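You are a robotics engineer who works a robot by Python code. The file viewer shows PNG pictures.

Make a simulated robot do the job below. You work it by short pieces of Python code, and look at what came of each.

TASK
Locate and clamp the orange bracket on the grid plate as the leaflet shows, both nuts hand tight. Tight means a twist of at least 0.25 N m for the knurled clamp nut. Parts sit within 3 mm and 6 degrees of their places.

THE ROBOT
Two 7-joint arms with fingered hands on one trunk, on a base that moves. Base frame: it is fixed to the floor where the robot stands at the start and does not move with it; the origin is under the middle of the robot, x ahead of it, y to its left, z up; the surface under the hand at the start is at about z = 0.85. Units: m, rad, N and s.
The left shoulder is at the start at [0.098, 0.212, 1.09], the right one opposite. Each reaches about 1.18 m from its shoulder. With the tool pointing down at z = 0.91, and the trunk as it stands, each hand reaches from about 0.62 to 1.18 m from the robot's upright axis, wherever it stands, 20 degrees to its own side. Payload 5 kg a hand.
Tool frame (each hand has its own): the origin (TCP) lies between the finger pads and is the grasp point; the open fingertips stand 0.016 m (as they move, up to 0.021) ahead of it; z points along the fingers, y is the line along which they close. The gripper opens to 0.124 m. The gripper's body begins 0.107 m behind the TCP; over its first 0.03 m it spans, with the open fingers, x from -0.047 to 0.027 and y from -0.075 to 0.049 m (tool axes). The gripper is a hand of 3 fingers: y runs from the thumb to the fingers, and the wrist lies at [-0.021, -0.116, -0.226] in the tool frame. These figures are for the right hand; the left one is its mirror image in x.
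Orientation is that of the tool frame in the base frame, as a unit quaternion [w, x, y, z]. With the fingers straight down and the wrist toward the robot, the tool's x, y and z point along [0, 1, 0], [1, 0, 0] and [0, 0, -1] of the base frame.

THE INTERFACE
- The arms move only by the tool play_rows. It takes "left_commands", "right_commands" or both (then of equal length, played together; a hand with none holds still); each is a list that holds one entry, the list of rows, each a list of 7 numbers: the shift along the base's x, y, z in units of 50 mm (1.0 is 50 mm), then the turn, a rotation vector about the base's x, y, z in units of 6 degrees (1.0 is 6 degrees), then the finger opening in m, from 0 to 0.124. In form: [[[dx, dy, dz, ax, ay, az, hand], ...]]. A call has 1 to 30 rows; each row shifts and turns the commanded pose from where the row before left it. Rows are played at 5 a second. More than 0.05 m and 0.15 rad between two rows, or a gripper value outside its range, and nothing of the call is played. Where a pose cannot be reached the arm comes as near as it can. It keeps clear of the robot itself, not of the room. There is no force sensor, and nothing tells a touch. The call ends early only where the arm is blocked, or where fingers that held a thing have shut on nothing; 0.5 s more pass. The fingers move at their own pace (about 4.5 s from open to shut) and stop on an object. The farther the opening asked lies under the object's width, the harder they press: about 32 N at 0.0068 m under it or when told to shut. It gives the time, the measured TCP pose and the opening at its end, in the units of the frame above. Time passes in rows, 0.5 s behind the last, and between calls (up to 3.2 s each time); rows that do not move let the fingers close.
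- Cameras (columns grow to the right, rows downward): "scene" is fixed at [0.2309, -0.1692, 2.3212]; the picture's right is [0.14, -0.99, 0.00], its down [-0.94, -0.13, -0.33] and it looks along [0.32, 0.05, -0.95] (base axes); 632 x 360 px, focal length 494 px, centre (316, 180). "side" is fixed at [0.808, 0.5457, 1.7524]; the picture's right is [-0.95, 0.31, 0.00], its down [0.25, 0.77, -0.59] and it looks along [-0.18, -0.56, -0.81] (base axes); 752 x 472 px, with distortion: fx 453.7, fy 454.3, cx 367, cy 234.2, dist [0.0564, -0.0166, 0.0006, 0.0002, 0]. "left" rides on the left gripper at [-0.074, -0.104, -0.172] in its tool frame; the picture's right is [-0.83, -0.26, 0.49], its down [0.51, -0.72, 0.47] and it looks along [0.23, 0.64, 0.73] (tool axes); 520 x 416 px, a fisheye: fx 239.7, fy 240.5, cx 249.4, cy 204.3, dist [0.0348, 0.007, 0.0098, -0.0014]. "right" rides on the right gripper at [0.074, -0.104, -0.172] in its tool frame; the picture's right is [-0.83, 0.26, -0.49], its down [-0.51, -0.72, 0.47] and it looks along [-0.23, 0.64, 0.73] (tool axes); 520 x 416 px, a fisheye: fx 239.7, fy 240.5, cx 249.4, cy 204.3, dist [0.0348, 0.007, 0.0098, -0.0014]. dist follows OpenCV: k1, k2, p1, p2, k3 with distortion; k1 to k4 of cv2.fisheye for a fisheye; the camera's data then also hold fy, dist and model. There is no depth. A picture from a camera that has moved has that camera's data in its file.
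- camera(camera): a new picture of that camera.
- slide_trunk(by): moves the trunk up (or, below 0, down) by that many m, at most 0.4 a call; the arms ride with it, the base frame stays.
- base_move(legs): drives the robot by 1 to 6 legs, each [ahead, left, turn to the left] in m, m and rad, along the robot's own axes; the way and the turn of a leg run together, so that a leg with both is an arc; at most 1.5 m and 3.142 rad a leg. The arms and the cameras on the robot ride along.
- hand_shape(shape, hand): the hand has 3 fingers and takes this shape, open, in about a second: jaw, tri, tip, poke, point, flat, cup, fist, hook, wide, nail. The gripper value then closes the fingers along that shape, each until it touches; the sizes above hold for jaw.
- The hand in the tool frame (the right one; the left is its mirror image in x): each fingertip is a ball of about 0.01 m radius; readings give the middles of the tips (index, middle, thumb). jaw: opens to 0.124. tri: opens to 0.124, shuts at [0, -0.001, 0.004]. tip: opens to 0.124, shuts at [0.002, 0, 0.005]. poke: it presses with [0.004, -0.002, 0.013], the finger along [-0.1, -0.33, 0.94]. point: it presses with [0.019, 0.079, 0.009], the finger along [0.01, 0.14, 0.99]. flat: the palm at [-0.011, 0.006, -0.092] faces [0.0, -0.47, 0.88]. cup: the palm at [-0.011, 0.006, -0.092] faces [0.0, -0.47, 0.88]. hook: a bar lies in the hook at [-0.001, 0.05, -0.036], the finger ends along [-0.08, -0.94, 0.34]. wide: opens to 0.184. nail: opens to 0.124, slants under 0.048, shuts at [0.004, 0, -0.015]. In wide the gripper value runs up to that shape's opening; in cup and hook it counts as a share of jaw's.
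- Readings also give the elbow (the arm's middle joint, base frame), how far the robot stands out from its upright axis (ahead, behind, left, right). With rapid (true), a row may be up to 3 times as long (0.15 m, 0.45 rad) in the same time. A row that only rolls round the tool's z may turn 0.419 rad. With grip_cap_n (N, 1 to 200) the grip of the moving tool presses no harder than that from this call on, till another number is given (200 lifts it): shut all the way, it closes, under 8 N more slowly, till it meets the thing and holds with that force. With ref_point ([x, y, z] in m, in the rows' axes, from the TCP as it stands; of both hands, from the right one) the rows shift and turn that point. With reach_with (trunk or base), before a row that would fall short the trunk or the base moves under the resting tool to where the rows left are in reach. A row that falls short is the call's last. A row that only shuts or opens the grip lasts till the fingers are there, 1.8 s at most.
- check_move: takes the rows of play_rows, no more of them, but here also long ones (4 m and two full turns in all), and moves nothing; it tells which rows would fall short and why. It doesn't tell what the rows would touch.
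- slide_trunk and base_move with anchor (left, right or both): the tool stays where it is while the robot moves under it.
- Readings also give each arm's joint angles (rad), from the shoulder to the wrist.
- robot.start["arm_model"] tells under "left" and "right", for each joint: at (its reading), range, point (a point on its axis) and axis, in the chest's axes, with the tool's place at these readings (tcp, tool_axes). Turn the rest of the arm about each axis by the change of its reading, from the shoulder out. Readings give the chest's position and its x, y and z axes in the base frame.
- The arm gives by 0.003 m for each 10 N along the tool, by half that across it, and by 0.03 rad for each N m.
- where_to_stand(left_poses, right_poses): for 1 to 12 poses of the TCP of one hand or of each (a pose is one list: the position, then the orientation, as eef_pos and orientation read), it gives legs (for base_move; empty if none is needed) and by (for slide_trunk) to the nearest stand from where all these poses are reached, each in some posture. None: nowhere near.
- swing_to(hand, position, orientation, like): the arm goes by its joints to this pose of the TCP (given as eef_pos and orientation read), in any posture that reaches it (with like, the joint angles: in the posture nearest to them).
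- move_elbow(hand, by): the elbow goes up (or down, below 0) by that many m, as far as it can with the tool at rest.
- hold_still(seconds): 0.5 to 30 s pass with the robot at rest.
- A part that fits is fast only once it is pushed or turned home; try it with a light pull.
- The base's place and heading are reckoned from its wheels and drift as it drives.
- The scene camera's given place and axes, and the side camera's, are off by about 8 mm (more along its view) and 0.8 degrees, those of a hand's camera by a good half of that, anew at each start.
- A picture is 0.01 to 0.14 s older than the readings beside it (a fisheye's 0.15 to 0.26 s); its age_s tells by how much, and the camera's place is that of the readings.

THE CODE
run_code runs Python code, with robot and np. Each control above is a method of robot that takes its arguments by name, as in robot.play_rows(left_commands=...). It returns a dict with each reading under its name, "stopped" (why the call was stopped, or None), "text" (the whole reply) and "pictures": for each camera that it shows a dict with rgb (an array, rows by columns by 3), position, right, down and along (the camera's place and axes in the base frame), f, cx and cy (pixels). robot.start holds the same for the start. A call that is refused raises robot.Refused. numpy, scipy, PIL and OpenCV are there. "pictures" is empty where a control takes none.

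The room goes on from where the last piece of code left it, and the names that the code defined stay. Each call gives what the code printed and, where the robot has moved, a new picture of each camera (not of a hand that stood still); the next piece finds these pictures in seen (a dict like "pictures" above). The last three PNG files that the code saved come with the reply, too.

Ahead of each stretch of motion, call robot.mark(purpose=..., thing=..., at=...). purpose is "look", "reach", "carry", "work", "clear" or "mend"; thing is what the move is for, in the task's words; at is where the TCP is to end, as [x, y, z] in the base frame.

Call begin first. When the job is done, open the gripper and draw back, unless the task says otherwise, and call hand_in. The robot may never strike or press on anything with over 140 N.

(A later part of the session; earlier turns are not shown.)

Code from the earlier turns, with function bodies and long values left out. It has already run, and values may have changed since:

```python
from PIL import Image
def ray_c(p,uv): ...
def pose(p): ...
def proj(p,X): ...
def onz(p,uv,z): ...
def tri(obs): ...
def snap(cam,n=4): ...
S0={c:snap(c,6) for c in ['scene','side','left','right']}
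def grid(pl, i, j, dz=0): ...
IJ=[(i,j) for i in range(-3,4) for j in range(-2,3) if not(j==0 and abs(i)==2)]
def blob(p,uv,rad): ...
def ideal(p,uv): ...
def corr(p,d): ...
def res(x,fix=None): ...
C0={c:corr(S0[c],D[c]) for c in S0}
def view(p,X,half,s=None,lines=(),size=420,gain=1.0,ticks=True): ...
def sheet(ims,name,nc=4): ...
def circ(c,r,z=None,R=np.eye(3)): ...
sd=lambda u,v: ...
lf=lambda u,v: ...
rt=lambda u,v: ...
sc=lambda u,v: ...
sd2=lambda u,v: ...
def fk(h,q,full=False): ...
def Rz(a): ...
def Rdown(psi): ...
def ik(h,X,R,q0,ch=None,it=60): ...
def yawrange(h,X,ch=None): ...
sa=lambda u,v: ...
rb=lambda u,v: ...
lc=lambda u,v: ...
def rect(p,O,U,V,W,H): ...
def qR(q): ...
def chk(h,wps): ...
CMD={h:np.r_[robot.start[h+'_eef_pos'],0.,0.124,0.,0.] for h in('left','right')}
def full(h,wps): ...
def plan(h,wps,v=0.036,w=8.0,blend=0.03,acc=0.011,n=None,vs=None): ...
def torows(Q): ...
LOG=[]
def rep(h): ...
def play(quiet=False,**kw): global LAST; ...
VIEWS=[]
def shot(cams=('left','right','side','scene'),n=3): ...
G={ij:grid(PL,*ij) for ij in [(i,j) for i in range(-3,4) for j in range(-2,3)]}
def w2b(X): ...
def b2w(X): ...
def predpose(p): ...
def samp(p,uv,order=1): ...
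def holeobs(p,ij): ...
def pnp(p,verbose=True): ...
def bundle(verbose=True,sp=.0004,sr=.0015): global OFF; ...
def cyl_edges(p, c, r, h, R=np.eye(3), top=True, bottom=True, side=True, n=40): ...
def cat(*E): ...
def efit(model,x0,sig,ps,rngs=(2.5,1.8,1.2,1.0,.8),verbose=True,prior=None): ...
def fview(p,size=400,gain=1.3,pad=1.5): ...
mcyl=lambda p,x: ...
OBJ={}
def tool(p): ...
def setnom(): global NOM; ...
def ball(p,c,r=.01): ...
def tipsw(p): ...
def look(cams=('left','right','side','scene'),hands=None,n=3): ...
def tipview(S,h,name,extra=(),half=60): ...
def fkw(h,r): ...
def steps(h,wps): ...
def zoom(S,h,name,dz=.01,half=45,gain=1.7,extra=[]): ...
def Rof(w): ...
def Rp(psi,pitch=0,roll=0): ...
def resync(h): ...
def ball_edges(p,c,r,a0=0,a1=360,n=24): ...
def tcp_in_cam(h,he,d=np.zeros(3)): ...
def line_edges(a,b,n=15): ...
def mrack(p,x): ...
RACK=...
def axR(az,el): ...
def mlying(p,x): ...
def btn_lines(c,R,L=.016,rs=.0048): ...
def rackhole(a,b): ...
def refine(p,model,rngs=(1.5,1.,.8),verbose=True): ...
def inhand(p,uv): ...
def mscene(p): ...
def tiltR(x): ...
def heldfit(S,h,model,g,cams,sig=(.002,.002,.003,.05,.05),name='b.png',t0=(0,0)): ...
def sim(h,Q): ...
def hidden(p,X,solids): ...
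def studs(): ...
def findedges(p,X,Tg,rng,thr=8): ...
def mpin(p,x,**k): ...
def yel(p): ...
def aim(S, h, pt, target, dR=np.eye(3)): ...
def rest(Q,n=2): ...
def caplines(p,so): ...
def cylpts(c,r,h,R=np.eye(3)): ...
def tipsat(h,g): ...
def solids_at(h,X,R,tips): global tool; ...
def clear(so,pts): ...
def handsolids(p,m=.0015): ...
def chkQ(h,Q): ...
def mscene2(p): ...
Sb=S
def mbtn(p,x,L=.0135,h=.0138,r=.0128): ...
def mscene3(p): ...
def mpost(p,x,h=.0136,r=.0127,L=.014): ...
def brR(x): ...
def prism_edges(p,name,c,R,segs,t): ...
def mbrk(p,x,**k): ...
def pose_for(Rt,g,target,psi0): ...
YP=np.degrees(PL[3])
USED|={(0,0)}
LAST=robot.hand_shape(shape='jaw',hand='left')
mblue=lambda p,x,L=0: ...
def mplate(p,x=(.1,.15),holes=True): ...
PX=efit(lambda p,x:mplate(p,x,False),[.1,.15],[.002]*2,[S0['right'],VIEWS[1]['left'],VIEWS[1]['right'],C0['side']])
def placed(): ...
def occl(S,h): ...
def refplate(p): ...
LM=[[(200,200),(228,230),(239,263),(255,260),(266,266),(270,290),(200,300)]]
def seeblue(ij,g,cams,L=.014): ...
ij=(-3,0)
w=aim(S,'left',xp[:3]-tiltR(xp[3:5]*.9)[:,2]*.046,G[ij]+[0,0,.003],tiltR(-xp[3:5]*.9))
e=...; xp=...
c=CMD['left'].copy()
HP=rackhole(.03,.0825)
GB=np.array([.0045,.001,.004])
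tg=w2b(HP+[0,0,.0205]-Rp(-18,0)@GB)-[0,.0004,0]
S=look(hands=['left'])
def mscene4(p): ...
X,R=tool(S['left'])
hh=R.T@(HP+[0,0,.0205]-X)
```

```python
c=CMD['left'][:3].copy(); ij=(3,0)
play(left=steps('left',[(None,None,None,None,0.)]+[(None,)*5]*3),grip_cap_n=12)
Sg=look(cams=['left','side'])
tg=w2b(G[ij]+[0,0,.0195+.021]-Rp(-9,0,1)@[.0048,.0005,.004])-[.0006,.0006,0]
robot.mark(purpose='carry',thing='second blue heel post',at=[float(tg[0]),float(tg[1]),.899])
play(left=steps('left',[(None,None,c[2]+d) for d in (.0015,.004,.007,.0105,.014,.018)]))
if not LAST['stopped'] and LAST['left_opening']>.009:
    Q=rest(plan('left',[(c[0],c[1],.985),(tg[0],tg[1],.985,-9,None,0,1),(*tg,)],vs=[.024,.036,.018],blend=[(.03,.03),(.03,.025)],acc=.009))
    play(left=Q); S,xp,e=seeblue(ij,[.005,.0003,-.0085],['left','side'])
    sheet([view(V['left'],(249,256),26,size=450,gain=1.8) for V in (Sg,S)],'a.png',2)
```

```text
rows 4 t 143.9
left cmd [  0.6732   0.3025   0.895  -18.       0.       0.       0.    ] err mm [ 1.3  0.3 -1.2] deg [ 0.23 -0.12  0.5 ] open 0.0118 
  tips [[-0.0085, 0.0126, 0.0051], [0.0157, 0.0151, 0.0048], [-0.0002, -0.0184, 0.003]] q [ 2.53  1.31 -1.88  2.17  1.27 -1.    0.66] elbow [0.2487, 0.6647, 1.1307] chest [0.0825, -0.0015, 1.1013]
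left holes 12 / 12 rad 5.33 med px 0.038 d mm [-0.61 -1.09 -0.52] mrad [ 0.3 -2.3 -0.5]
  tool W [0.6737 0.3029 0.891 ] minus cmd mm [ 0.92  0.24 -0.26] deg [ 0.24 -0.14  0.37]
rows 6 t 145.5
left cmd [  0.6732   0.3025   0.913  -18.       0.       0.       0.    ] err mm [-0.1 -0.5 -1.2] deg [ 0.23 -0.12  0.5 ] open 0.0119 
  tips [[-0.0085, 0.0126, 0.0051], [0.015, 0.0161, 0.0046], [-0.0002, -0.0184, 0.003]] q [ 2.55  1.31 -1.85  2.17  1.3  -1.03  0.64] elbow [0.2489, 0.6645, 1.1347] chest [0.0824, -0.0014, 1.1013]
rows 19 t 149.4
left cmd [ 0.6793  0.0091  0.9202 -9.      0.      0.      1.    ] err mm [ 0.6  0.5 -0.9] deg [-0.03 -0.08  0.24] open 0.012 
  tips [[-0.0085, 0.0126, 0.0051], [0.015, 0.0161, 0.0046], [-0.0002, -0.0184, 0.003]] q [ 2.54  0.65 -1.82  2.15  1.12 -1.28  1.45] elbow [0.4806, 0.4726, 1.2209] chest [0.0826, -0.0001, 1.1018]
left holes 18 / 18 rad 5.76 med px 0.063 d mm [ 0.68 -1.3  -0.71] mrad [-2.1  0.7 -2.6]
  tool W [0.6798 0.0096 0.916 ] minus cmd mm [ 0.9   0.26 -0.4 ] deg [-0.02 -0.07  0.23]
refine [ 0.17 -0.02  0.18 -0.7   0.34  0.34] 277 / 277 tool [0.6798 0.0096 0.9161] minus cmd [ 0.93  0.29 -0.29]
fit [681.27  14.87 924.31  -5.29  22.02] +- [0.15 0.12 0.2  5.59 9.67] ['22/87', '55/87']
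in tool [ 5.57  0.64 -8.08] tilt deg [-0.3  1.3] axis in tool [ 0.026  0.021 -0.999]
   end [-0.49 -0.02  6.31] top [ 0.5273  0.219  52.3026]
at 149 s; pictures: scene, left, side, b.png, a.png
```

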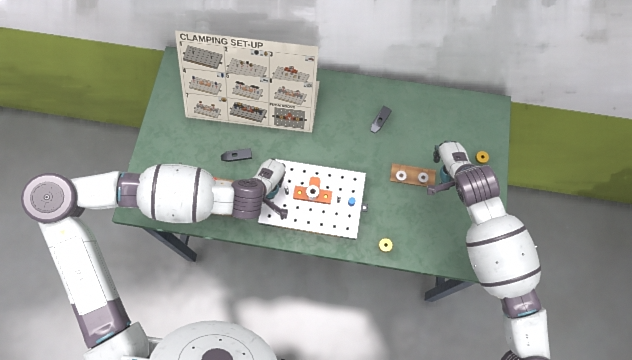

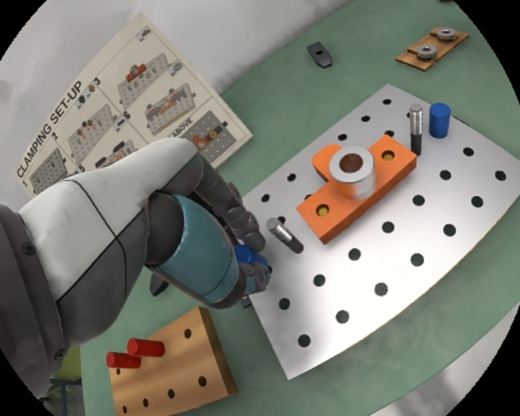

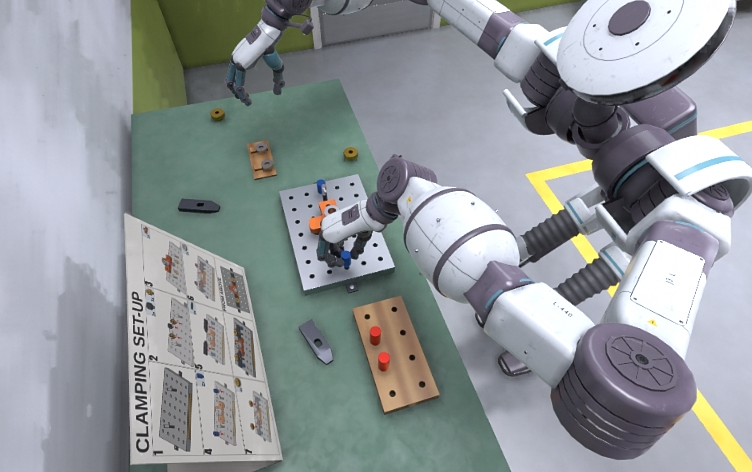

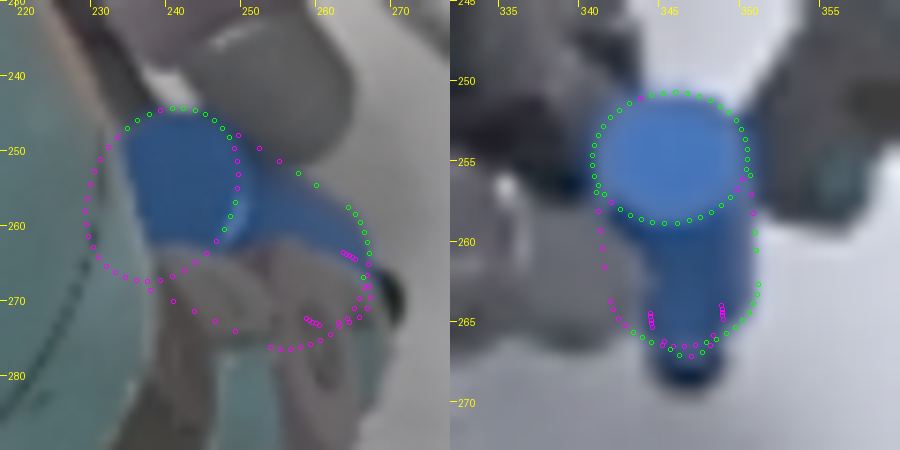

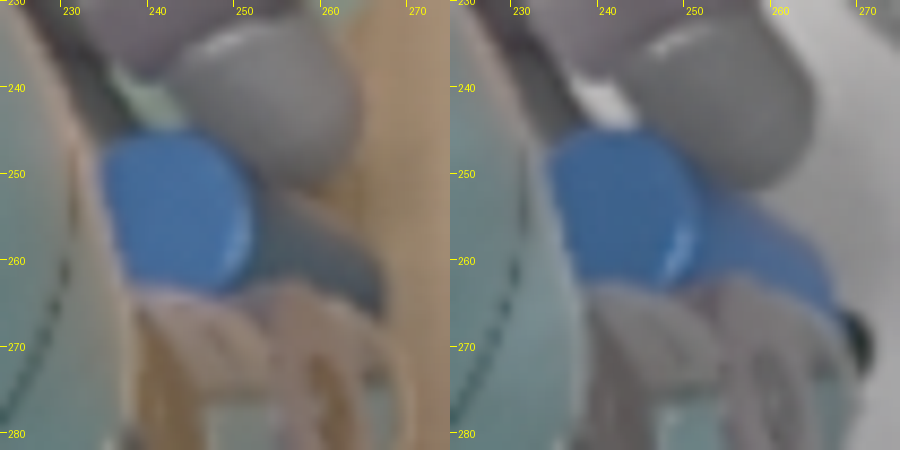

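```python
Sv=S; c=CMD['left'].copy(); tot=e[2]+.0143
play(left=steps('left',[(c[0]+.0002,c[1]+.0002,c[2]-.002)]+[(None,None,c[2]-tot*d) for d in (.25,.38,.52,.68,.84,.95,1,1)]))
S,xp,e=seeblue(ij,[.0052,0.0005,-.0082],['left','side'],0)
CL=dict(back=.052,nose=.047,w=.016,wn=.007,xn=.025,t=.014,sl=.004,sr=.0068)
def mclamp(p,x,**k):
    # x: slot centre on the top, yaw (nose direction), tilt
    d={**CL,**k}; R=brR(x); c=np.array(x[:3]); b,w=d['back'],d['w']
    E=[prism_edges(p,'c%d'%round(x[3]/.8),c,R,(((-b,-w),(-b,w),7),((-b,w),(d['xn'],w),14),((d['xn'],-w),(-b,-w),14)),d['t'])]
    t=np.linspace(0,2*np.pi,24,endpoint=False)+.13; E.append((c+np.c_[d['sr']*np.cos(t)+d['sl']*np.sign(np.cos(t)),d['sr']*np.sin(t),0*t]@R.T,np.c_[-np.sin(t),np.cos(t),0*t]@R.T))
    p['self']=[]; return cat(*E)
Vk=[V for V in VIEWS if 'right' in V and abs(V['right']['cmd'][3]-21.2)<.2][0]
Vl=[V for V in VIEWS if 'left' in V and abs(V['left']['cmd'][3]+18)<.1][0]
cl=lambda p:{**p,'occ':[],'mask':[]}
ps=[cl(p) for p in(Sb['left'],Vl['left'],Vk['right'],C0['side'])]
keys=['back','w','t','sl','sr']
x=efit(lambda p,x:mclamp(p,[*x[:4],0,0],**dict(zip(keys,x[4:]))),[.7857,.1634,.861,np.radians(106.6)]+[CL[k] for k in keys],[.002]*3+[.05]+[.002]*5,ps,rngs=(2.5,2,1.5,1,.8)); XC1=x[:4]; CL.update(zip(keys,x[4:])); print(np.degrees(XC1[3]))
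ims=[fview(p,520,1.8,1.7) for p in ps]
ps=[cl(p) for p in(S['right'],Sv['left'],C0['side'],C0['scene'],VIEWS[1]['right'])]; occl(S,'left'); refplate(ps[0])
x=efit(lambda p,x:mclamp(p,[*x[:4],0,0]),[.9773,-.2818,.861,np.radians(155)],[.002]*3+[.05],ps,rngs=(2.5,2,1.5,1,.8)); XC2=x[:4]; print(np.degrees(XC2[3]))
sheet(ims+[fview(p,520,1.8,1.7) for p in ps[:2]],'a.png',3)
```

```text
rows 9 t 151.3
left cmd [ 0.6795  0.0093  0.8996 -9.      0.      0.      1.    ] err mm [-0.2 -0.6 -1.4] deg [-0.03 -0.08  0.24] open 0.012 
  tips [[-0.0085, 0.0126, 0.0051], [0.015, 0.0161, 0.0046], [-0.0002, -0.0184, 0.003]] q [ 2.51  0.65 -1.83  2.16  1.08 -1.27  1.47] elbow [0.4831, 0.4699, 1.2042] chest [0.0824, -0.0003, 1.1018]
left holes 15 / 15 rad 5.79 med px 0.05 d mm [ 0.59 -0.69 -0.75] mrad [-0.7 -0.2 -1.4]
  tool W [0.6797 0.0103 0.8959] minus cmd mm [0.63 0.78 0.05] deg [-0.06 -0.13  0.19]
refine [ 0.08 -0.08  0.18 -0.56 -0.1   0.48] 256 / 260 tool [0.6797 0.0103 0.896 ] minus cmd [0.64 0.8  0.21]
fit [680.49  14.95 903.83  -5.3  -16.64] +- [0.16 0.12 0.18 5.71 9.91] ['27/70', '58/70']
in tool [ 4.82  0.06 -7.72] tilt deg [-0.3 -1. ] axis in tool [ 0.02  -0.015 -1.   ]
   end [  0.51   0.06 -14.17] top [-0.2564  0.301  31.8224]
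fit [ 785.02  163.46  860.93 1866.24   53.13   15.89   12.78    2.83    6.2 ] +- [0.12 0.11 0.11 2.58 0.16 0.07 0.13 0.26 0.18] ['73/73', '72/73', '78/80', '47/59']
106.92739540631355
refine [ 0.    0.3   0.4  -1.33  0.58 -0.03] 137 / 137 tool [ 0.7616 -0.4592  1.0172] minus cmd [1.88 0.59 0.98]
fit [ 977.43 -282.15  860.47 2738.57] +- [0.18 0.1  0.12 4.2 ] ['68/73', '46/59', '69/73', '40/59', '66/73']
156.90861799984825
at 151 s; pictures: scene, left, side, b.png, a.png
```

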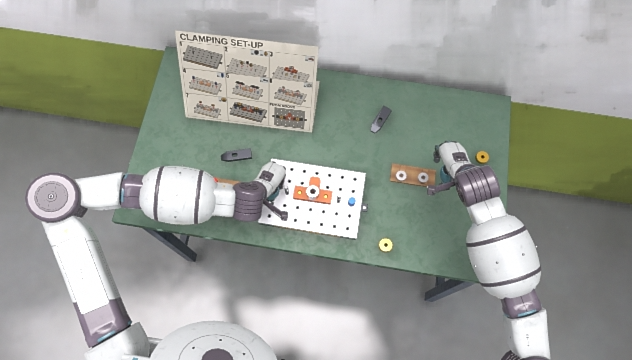

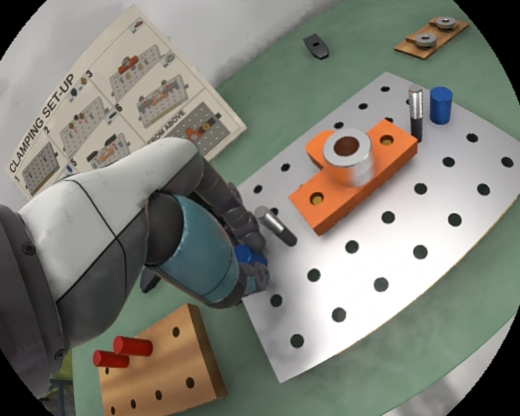

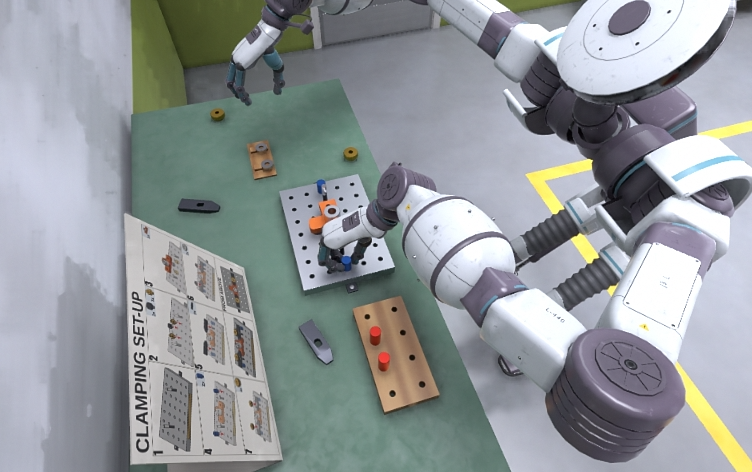

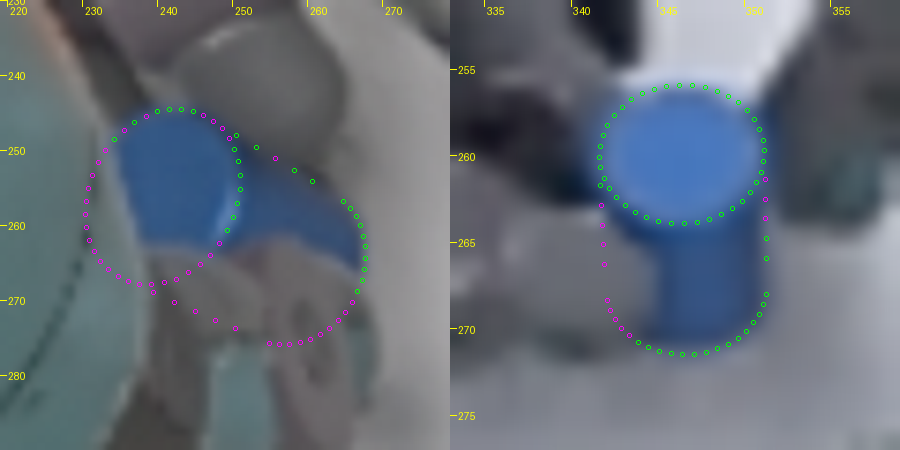

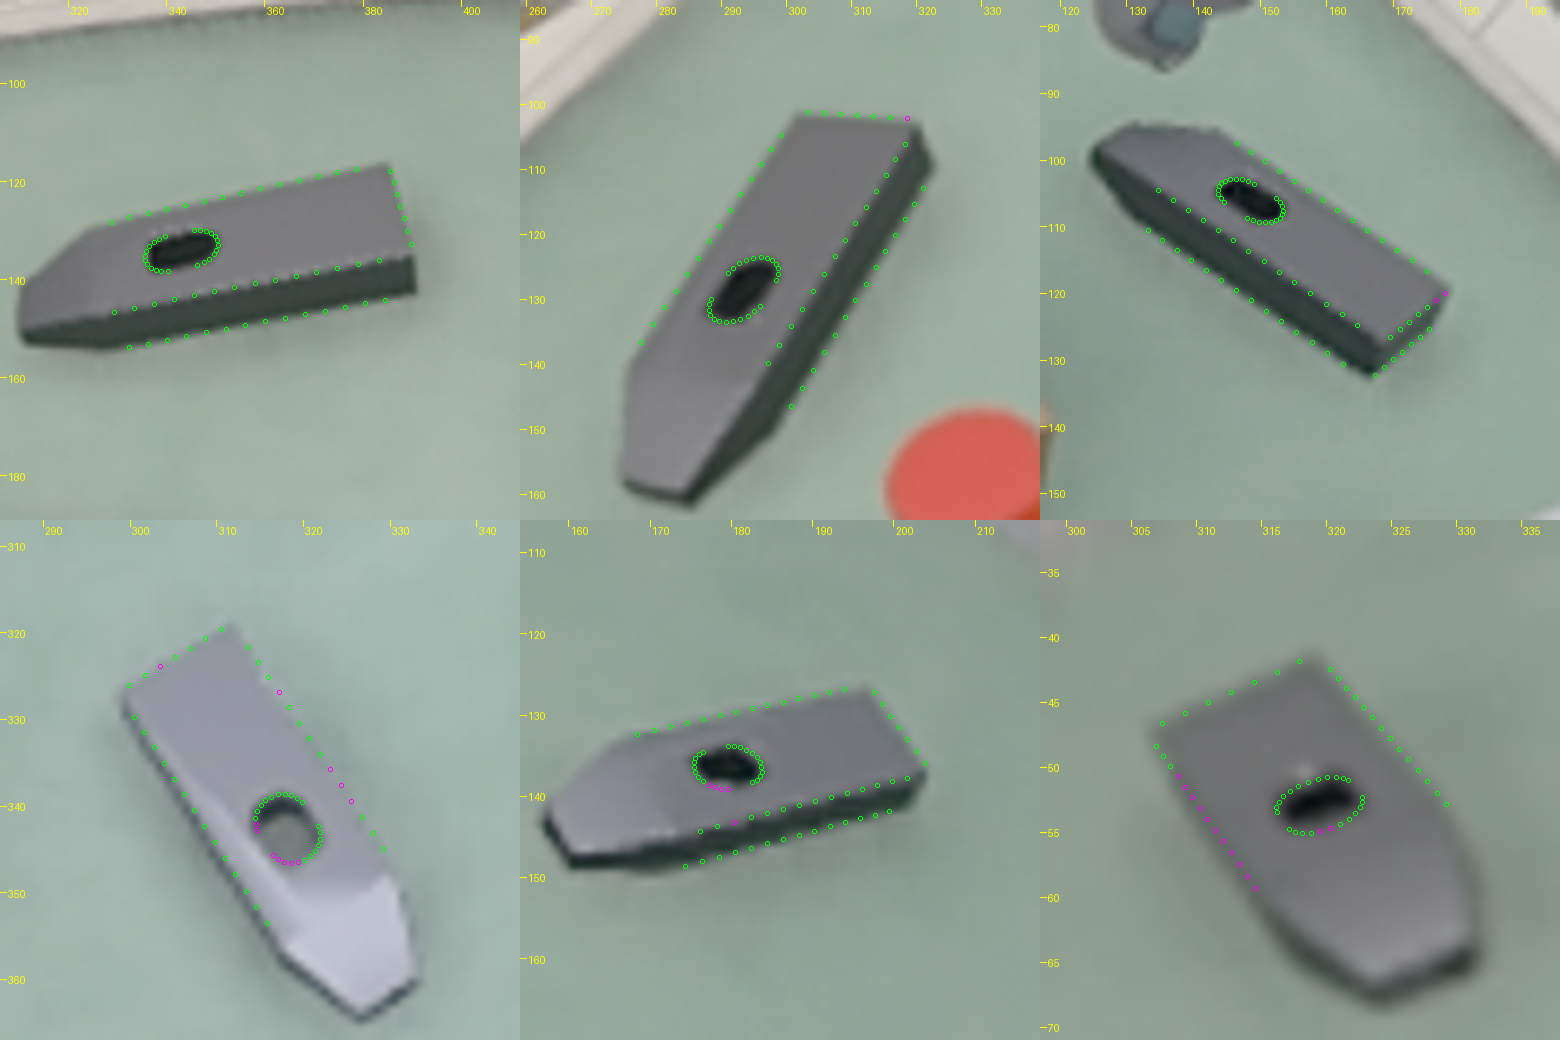

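```python
import inspect
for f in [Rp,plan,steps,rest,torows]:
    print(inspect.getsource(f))
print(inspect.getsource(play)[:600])
S=look()
Image.fromarray(S['side']['rgb']).resize((1504,944),Image.BICUBIC).save('a.png')
Image.fromarray(C0['scene']['rgb']).resize((1580,900),Image.BICUBIC).save('b.png')
Image.fromarray(S['left']['rgb']).resize((1040,832),Image.BICUBIC).save('c.png')
```

```text
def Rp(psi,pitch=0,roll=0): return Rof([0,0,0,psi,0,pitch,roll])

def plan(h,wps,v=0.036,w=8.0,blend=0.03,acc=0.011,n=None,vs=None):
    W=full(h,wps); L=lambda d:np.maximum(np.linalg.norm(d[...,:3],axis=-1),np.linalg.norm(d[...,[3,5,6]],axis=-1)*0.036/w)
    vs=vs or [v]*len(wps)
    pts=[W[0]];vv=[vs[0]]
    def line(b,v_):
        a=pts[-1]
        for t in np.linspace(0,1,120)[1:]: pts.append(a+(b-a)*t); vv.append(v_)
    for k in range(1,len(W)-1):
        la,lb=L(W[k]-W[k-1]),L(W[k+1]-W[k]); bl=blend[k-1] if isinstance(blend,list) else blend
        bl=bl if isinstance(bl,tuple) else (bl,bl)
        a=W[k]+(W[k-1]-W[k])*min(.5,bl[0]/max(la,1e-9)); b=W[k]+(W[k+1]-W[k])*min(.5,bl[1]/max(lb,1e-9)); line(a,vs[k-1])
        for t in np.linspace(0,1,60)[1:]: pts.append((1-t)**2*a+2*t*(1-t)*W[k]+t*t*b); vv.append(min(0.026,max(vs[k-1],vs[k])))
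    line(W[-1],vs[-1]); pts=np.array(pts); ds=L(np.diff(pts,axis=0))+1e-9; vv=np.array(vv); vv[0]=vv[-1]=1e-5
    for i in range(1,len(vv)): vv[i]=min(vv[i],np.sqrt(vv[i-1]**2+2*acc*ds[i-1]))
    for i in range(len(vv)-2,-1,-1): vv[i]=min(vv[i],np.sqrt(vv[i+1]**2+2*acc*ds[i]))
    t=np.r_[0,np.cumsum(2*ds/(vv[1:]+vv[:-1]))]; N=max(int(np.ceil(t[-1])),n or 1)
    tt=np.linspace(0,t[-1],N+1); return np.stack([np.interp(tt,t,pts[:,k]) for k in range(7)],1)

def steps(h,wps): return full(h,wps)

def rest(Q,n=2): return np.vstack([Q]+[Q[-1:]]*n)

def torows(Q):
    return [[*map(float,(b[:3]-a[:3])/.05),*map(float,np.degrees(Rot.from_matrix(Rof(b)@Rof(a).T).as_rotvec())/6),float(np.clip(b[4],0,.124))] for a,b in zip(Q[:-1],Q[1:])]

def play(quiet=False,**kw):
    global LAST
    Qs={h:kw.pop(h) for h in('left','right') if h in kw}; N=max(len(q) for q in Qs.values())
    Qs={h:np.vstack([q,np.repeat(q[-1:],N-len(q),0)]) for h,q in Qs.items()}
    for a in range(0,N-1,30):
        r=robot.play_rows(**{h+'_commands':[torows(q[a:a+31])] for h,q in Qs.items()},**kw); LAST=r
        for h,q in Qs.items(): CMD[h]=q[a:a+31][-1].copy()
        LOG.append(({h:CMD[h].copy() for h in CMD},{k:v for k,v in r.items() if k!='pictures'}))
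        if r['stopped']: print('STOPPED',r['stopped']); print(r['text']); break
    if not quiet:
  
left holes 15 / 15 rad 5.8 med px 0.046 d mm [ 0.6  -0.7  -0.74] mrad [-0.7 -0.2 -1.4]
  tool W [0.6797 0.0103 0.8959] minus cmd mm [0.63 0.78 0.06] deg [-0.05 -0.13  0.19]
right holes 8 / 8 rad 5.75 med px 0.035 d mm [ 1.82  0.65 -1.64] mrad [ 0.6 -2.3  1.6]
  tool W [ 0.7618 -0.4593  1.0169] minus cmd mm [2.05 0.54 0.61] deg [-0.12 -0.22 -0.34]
at 151 s; pictures: a.png, b.png, c.png
```

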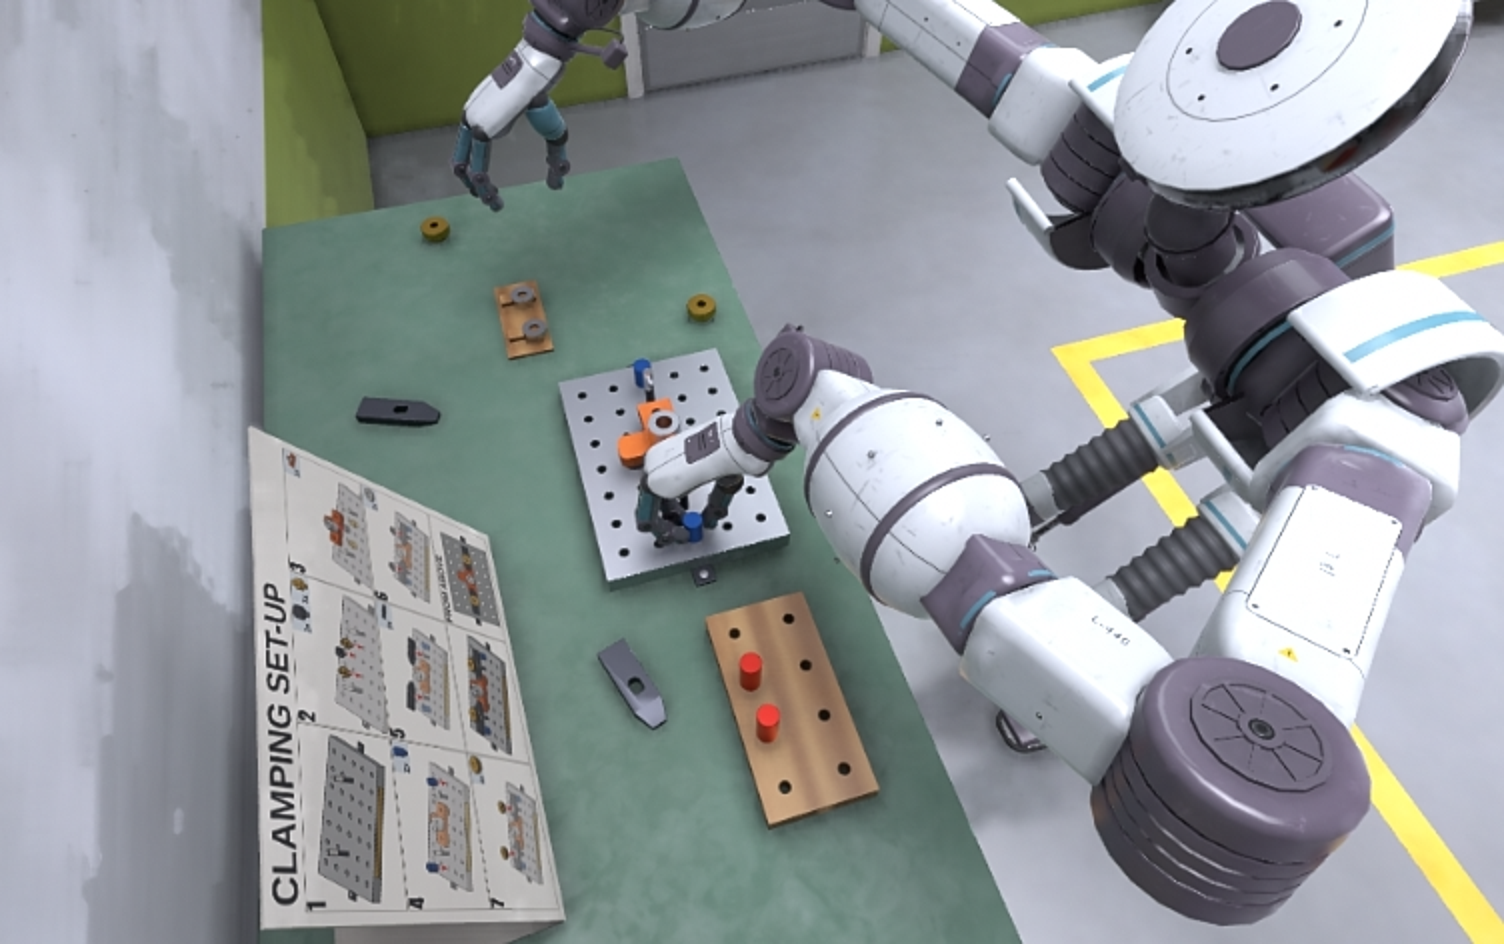

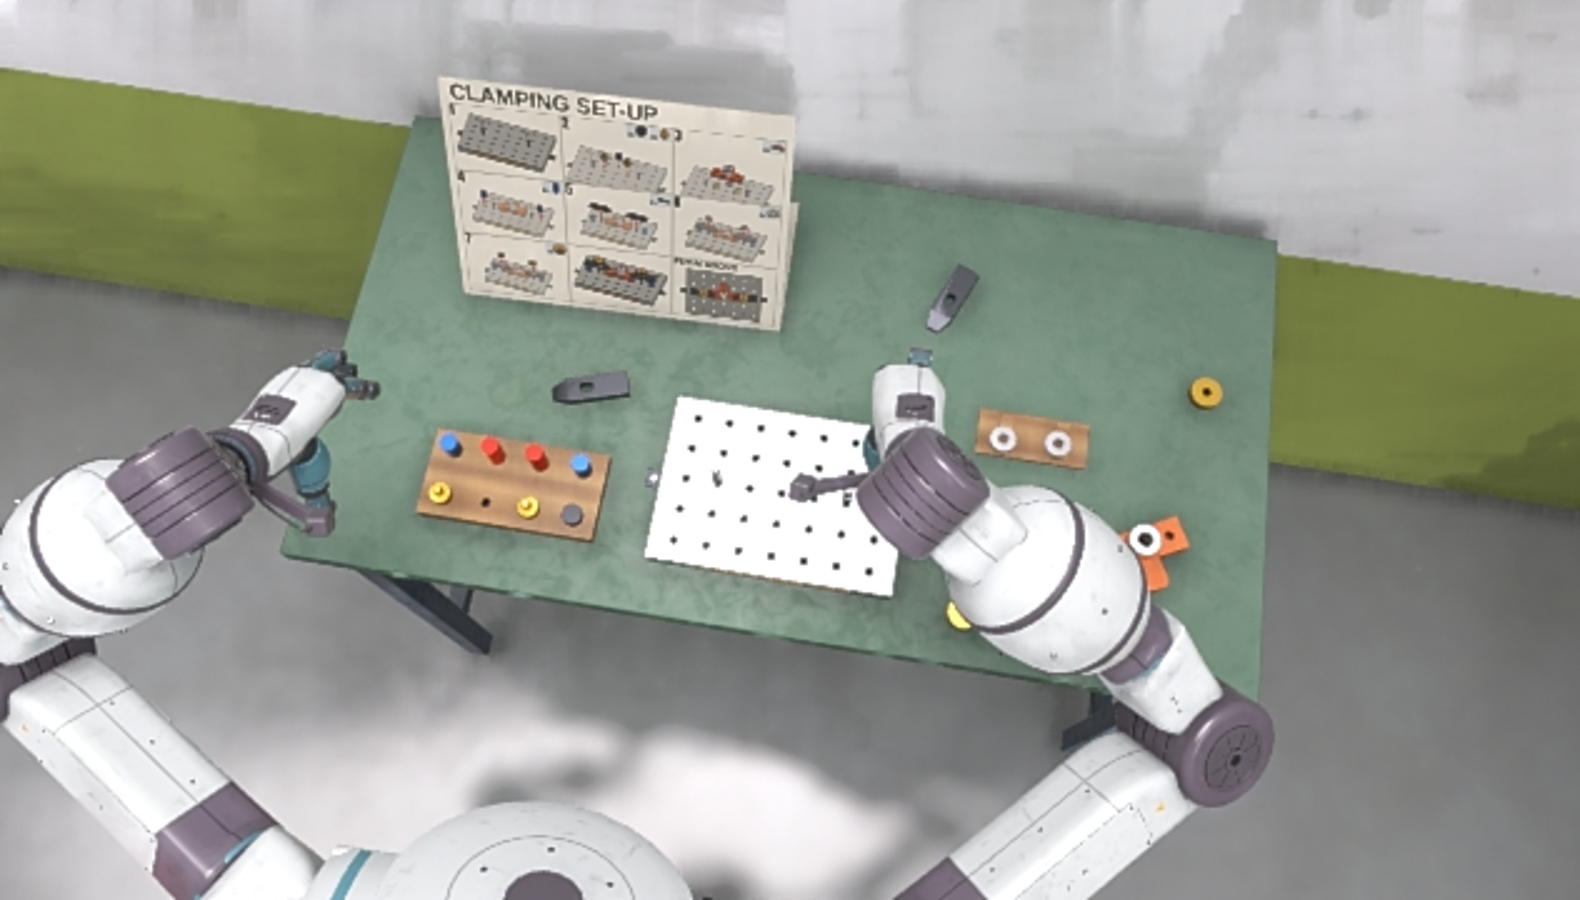

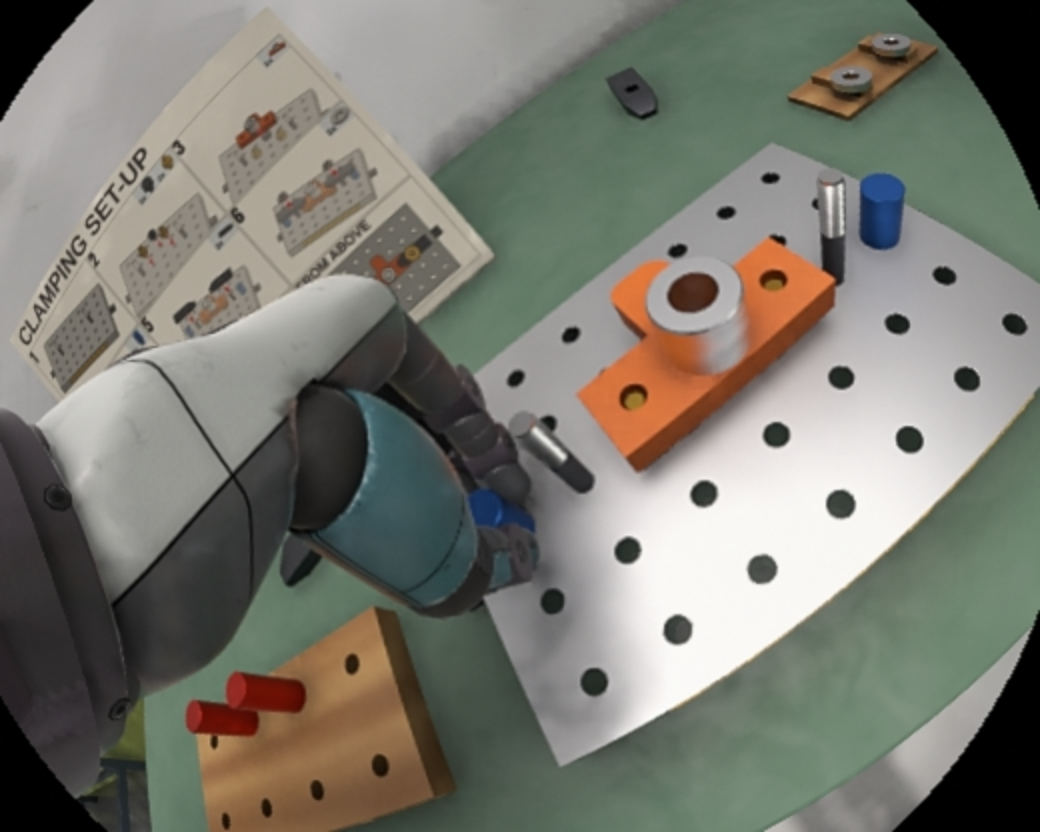

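```python
USED.add((3,0))
for h in('left','right'):
    last=None
    for c,r in LOG:
        t=np.array(r[h+'_fingertips']); o=r[h+'_opening']
        if last is None or np.abs(t-last).max()>.0015: print(h,r['t'],'cmd',round(c[h][4],3),'open',o,(t*1e3).round(1).tolist())
        last=t
sheet([view(S['side'],XC1[:3],28,size=560,gain=1.8),view(S['side'],XC2[:3],28,size=560,gain=1.8),view(S['left'],XC2[:3],20,size=560,gain=1.8),view(S['right'],XC2[:3],40,size=560,gain=1.8)],'a.png',2)
Image.fromarray(S['right']['rgb']).resize((1040,832),Image.BICUBIC).save('c.png')
```

```text
left 2.9 cmd 0.048 open 0.0483 [[-7.6, 31.0, 4.5], [15.6, 33.3, 4.4], [0.1, -33.7, 3.4]]
left 4.7 cmd 0.042 open 0.0427 [[-7.4, 30.2, 4.9], [15.3, 31.1, 5.4], [0.4, -32.3, 2.9]]
left 5.7 cmd 0.0 open 0.0304 [[-8.3, 22.2, 3.3], [15.7, 23.5, 3.2], [-1.1, -19.2, 2.1]]
left 7.2 cmd 0.0 open 0.0085 [[-8.0, 13.9, 5.4], [15.7, 13.4, 4.6], [0.4, -13.7, 2.7]]
left 9.9 cmd 0.039 open 0.0394 [[-8.2, 28.6, 5.5], [14.9, 28.8, 5.0], [0.2, -29.5, 3.0]]
left 10.9 cmd 0.039 open 0.0383 [[-8.2, 28.6, 5.5], [14.9, 28.8, 5.0], [0.0, -31.0, 4.9]]
left 12.9 cmd 0.0 open 0.0175 [[-9.2, 19.2, 4.5], [16.2, 19.5, 4.9], [-1.1, -17.4, 2.9]]
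left 14.8 cmd 0.0 open 0.0009 [[-8.5, 10.9, 4.8], [16.0, 10.4, 4.6], [0.3, -11.3, 4.5]]
left 17.1 cmd 0.034 open 0.0312 [[-8.9, 26.3, 5.0], [16.6, 26.6, 5.2], [-0.3, -27.5, 3.9]]
left 19.4 cmd 0.0 open 0.0172 [[-9.2, 17.9, 5.5], [15.7, 18.9, 4.2], [0.5, -18.1, 2.2]]
left 22.0 cmd 0.0 open 0.0031 [[-9.1, 13.0, 5.2], [15.5, 11.1, 4.8], [0.1, -11.1, 3.0]]
left 24.9 cmd 0.037 open 0.0368 [[-9.3, 27.7, 4.6], [16.2, 28.0, 4.4], [0.0, -28.6, 3.6]]
left 26.8 cmd 0.0 open 0.023 [[-8.3, 18.6, 3.6], [15.8, 20.0, 4.2], [-0.2, -17.7, 2.3]]
left 36.9 cmd 0.0 open 0.0187 [[-9.4, 17.5, 5.3], [16.1, 20.5, 4.6], [-1.5, -16.7, 3.3]]
left 41.7 cmd 0.032 open 0.0332 [[-9.2, 25.6, 5.5], [16.6, 25.4, 4.5], [-0.1, -30.0, 3.9]]
left 46.3 cmd 0.033 open 0.0315 [[-9.2, 25.6, 5.5], [16.6, 25.4, 4.5], [-0.2, -26.9, 3.3]]
left 49.4 cmd 0.0 open 0.0172 [[-7.8, 18.3, 5.1], [16.3, 21.9, 3.4], [-0.4, -17.4, 2.8]]
left 50.9 cmd 0.0 open 0.02 [[-9.0, 19.3, 5.0], [15.1, 22.2, 4.0], [1.3, -16.7, 3.3]]
left 52.9 cmd 0.0 open 0.018 [[-9.0, 19.3, 5.0], [15.1, 22.2, 4.0], [1.5, -15.8, 4.5]]
left 53.7 cmd 0.0 open 0.0192 [[-9.0, 19.3, 5.0], [15.1, 22.2, 4.0], [-1.0, -16.1, 3.6]]
left 55.6 cmd 0.0 open 0.0172 [[-9.0, 19.3, 5.0], [15.5, 20.7, 3.5], [0.5, -16.0, 3.8]]
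left 64.2 cmd 0.032 open 0.0309 [[-9.8, 25.0, 5.1], [16.5, 25.6, 5.1], [-0.8, -26.2, 3.8]]
left 66.0 cmd 0.04 open 0.0368 [[-8.9, 28.7, 5.1], [16.0, 28.4, 5.2], [-0.1, -30.8, 3.7]]
left 84.7 cmd 0.042 open 0.0432 [[-0.4, 31.3, 4.9], [12.8, -3.7, -56.5], [0.5, -31.9, 3.0]]
left 86.0 cmd 0.035 open 0.0351 [[-1.4, 26.9, 4.5], [13.5, -4.5, -55.6], [0.5, -28.2, 4.0]]
left 88.0 cmd 0.0 open 0.0228 [[-1.4, 20.6, 4.6], [12.6, -3.5, -66.4], [0.0, -20.0, 3.0]]
left 89.3 cmd 0.0 open 0.0228 [[-1.4, 20.6, 4.6], [12.6, -3.3, -71.1], [0.0, -20.0, 3.0]]
left 97.1 cmd 0.0 open 0.0209 [[-1.4, 20.6, 4.6], [12.6, -3.3, -71.1], [0.3, -20.6, 5.0]]
left 98.6 cmd 0.033 open 0.0357 [[-0.7, 26.2, 4.2], [12.8, -5.7, -58.9], [0.0, -29.9, 2.6]]
left 104.1 cmd 0.06 open 0.0589 [[0.0, 38.9, 5.3], [12.3, -4.2, -57.5], [0.4, -40.7, 3.7]]
left 122.7 cmd 0.04 open 0.0403 [[-8.0, 30.2, 5.1], [15.3, 30.0, 5.2], [-0.3, -30.7, 4.2]]
left 125.3 cmd 0.0 open 0.0136 [[-8.4, 14.0, 5.6], [16.2, 16.3, 5.1], [-0.2, -18.3, 3.6]]
left 133.2 cmd 0.0 open 0.0138 [[-8.8, 12.7, 5.4], [16.2, 14.8, 5.0], [-1.2, -16.8, 2.9]]
left 135.0 cmd 0.0 open 0.0138 [[-8.8, 12.7, 5.4], [15.6, 14.7, 3.9], [-1.4, -18.4, 3.2]]
left 136.4 cmd 0.03 open 0.0321 [[-9.7, 24.2, 5.0], [16.3, 24.3, 4.1], [0.6, -26.4, 3.4]]
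left 141.7 cmd 0.038 open 0.0383 [[-9.4, 28.2, 4.8], [16.2, 27.0, 4.0], [1.4, -28.8, 3.1]]
left 143.9 cmd 0.0 open 0.0118 [[-8.5, 12.6, 5.1], [15.7, 15.1, 4.8], [-0.2, -18.4, 3.0]]
right 2.9 cmd 0.07 open 0.0699 [[7.9, 41.5, 4.6], [-14.2, 43.9, 4.8], [-0.4, -46.0, 3.7]]
right 4.7 cmd 0.07 open 0.07 [[8.0, 44.1, 4.6], [-14.6, 45.1, 4.8], [-0.4, -46.0, 3.7]]
right 104.1 cmd 0.06 open 0.061 [[9.0, 39.8, 5.4], [-14.7, 40.0, 5.4], [1.1, -40.7, 4.2]]
right 106.4 cmd 0.0 open 0.0263 [[8.7, 20.4, 3.7], [-16.3, 24.1, 4.9], [0.4, -26.0, 3.2]]
right 107.8 cmd 0.0 open 0.0247 [[9.3, 19.3, 4.8], [-17.0, 23.7, 4.7], [-0.1, -24.0, 3.1]]
right 113.8 cmd 0.0 open 0.0246 [[9.3, 19.3, 4.8], [-14.8, 24.3, 5.0], [-0.1, -24.0, 3.1]]
right 117.9 cmd 0.05 open 0.0515 [[9.0, 34.4, 4.8], [-15.9, 35.0, 5.5], [-0.3, -36.2, 3.5]]
right 122.7 cmd 0.06 open 0.0588 [[8.3, 38.5, 5.2], [-15.4, 39.2, 4.4], [-1.0, -39.2, 3.0]]
right 131.7 cmd 0.06 open 0.0592 [[8.3, 38.5, 5.2], [-15.4, 39.2, 4.4], [-0.7, -41.5, 3.6]]
at 151 s; pictures: a.png, c.png
```

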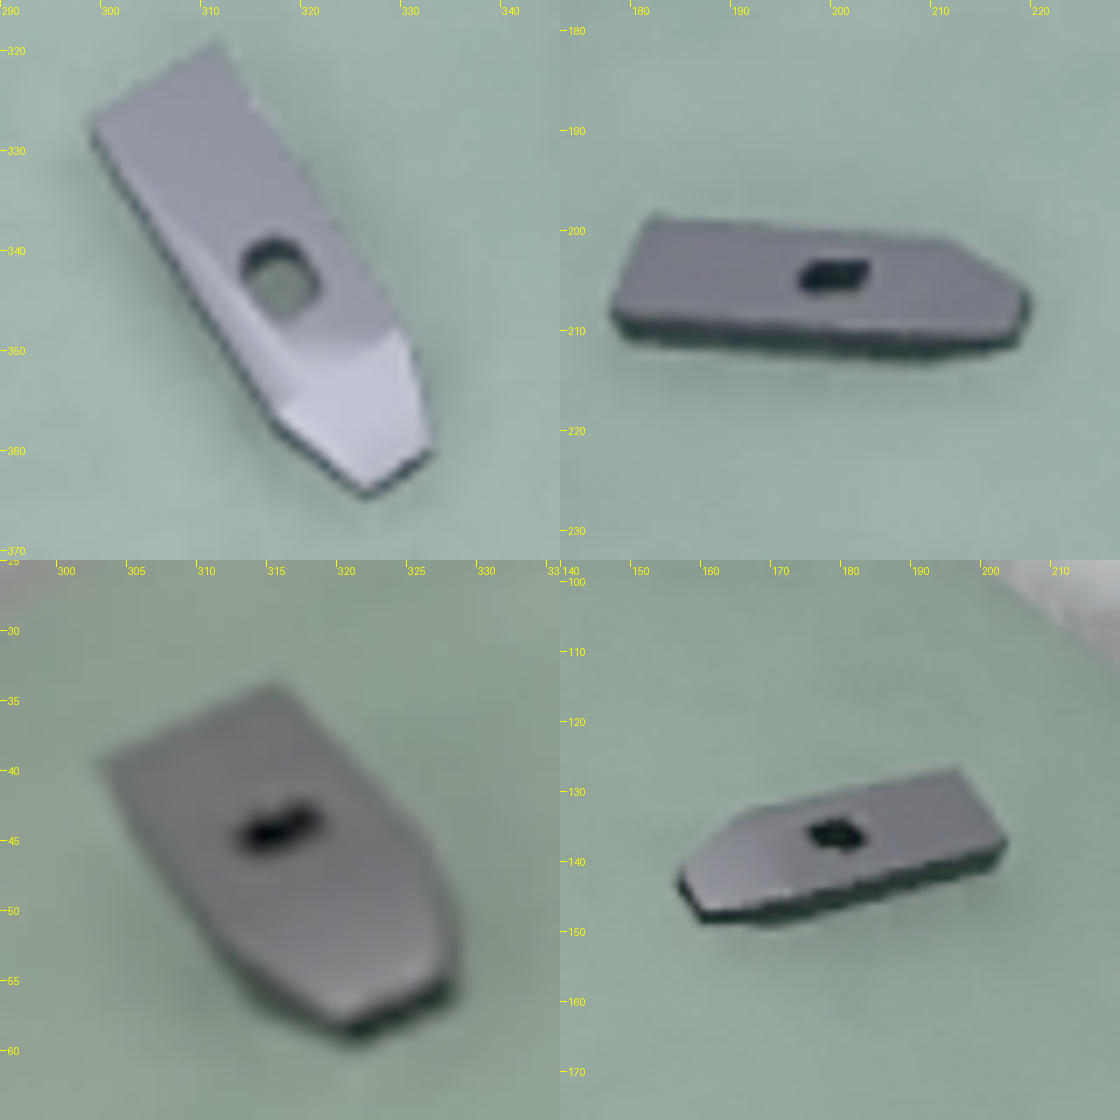

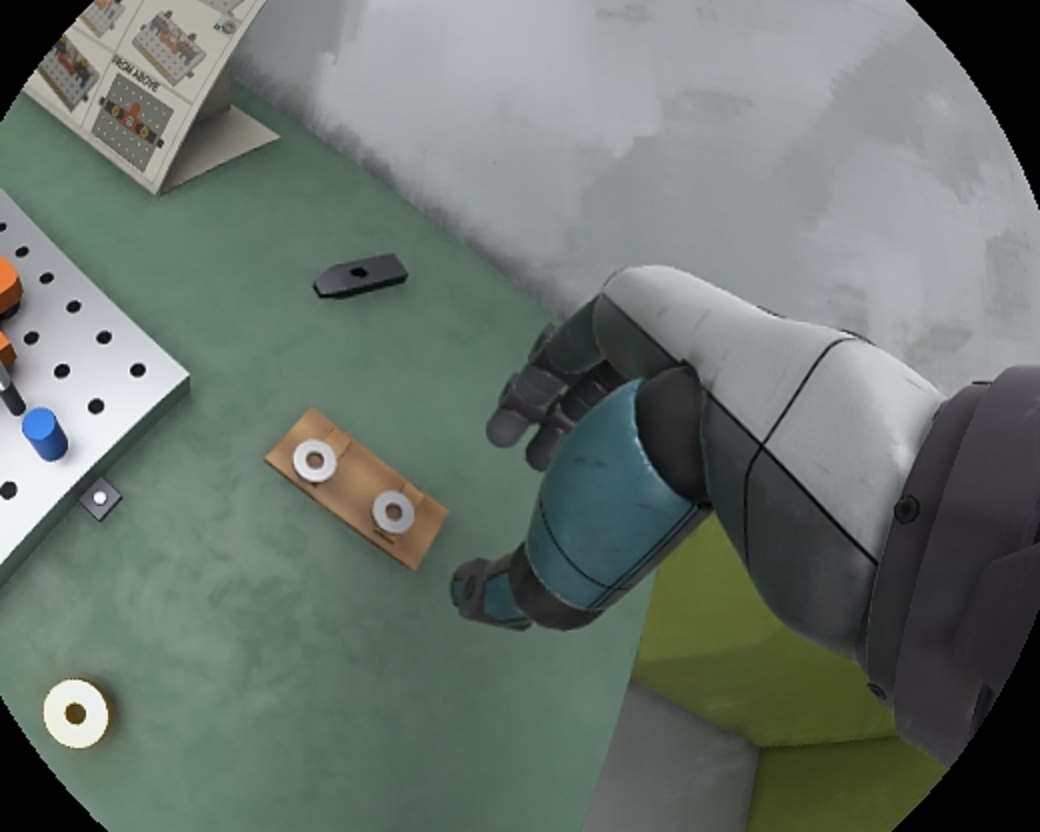

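```python
def clampgrip(XC,s=-.0068): return np.r_[XC[:2]+s*np.array([np.cos(XC[3]),np.sin(XC[3])]),XC[2]]
g1=w2b(clampgrip(XC1))-[.0007,.0005,0]; print(g1)
robot.mark(purpose='clear',thing='blue heel',at=[0.6795,0.0093,0.95])
Q=steps('left',[(None,None,None,None,0.031)])
play(left=Q,quiet=True)
robot.mark(purpose='reach',thing='strap clamp',at=[float(g1[0]),float(g1[1]),0.867])
Q=plan('left',[(None,None,0.958,None,0.034),(g1[0]-.01,g1[1]-.015,0.945,14,0.05,2.3,0),(g1[0],g1[1],0.895,16.9,0.05,2.3,0)],blend=[(.02,.04),(.05,.03)])
play(left=rest(Q,1))
S=look(hands=['left']); zoom(S,'left','a.png',dz=.025,half=65)
```

```text
[0.7867 0.1563 0.8647]
rows 13 t 155.7
left cmd [ 0.7867  0.1563  0.895  16.9     0.05    2.3     0.    ] err mm [-0.5  1.  -0.2] deg [0.3  0.05 0.19] open 0.048 
  tips [[-0.0089, 0.0344, 0.0052], [0.0152, 0.0338, 0.0042], [-0.0001, -0.035, 0.0038]] q [ 2.51  0.77 -1.91  1.97  1.03 -1.35  1.59] elbow [0.4492, 0.5213, 1.1909] chest [0.0826, -0.0003, 1.1016]
left no plate
  tool W [0.7862 0.1583 0.8914] minus cmd mm [-0.06  1.81  0.19] deg [0.37 0.16 0.3 ]
at 156 s; pictures: scene, left, side, a.png
```

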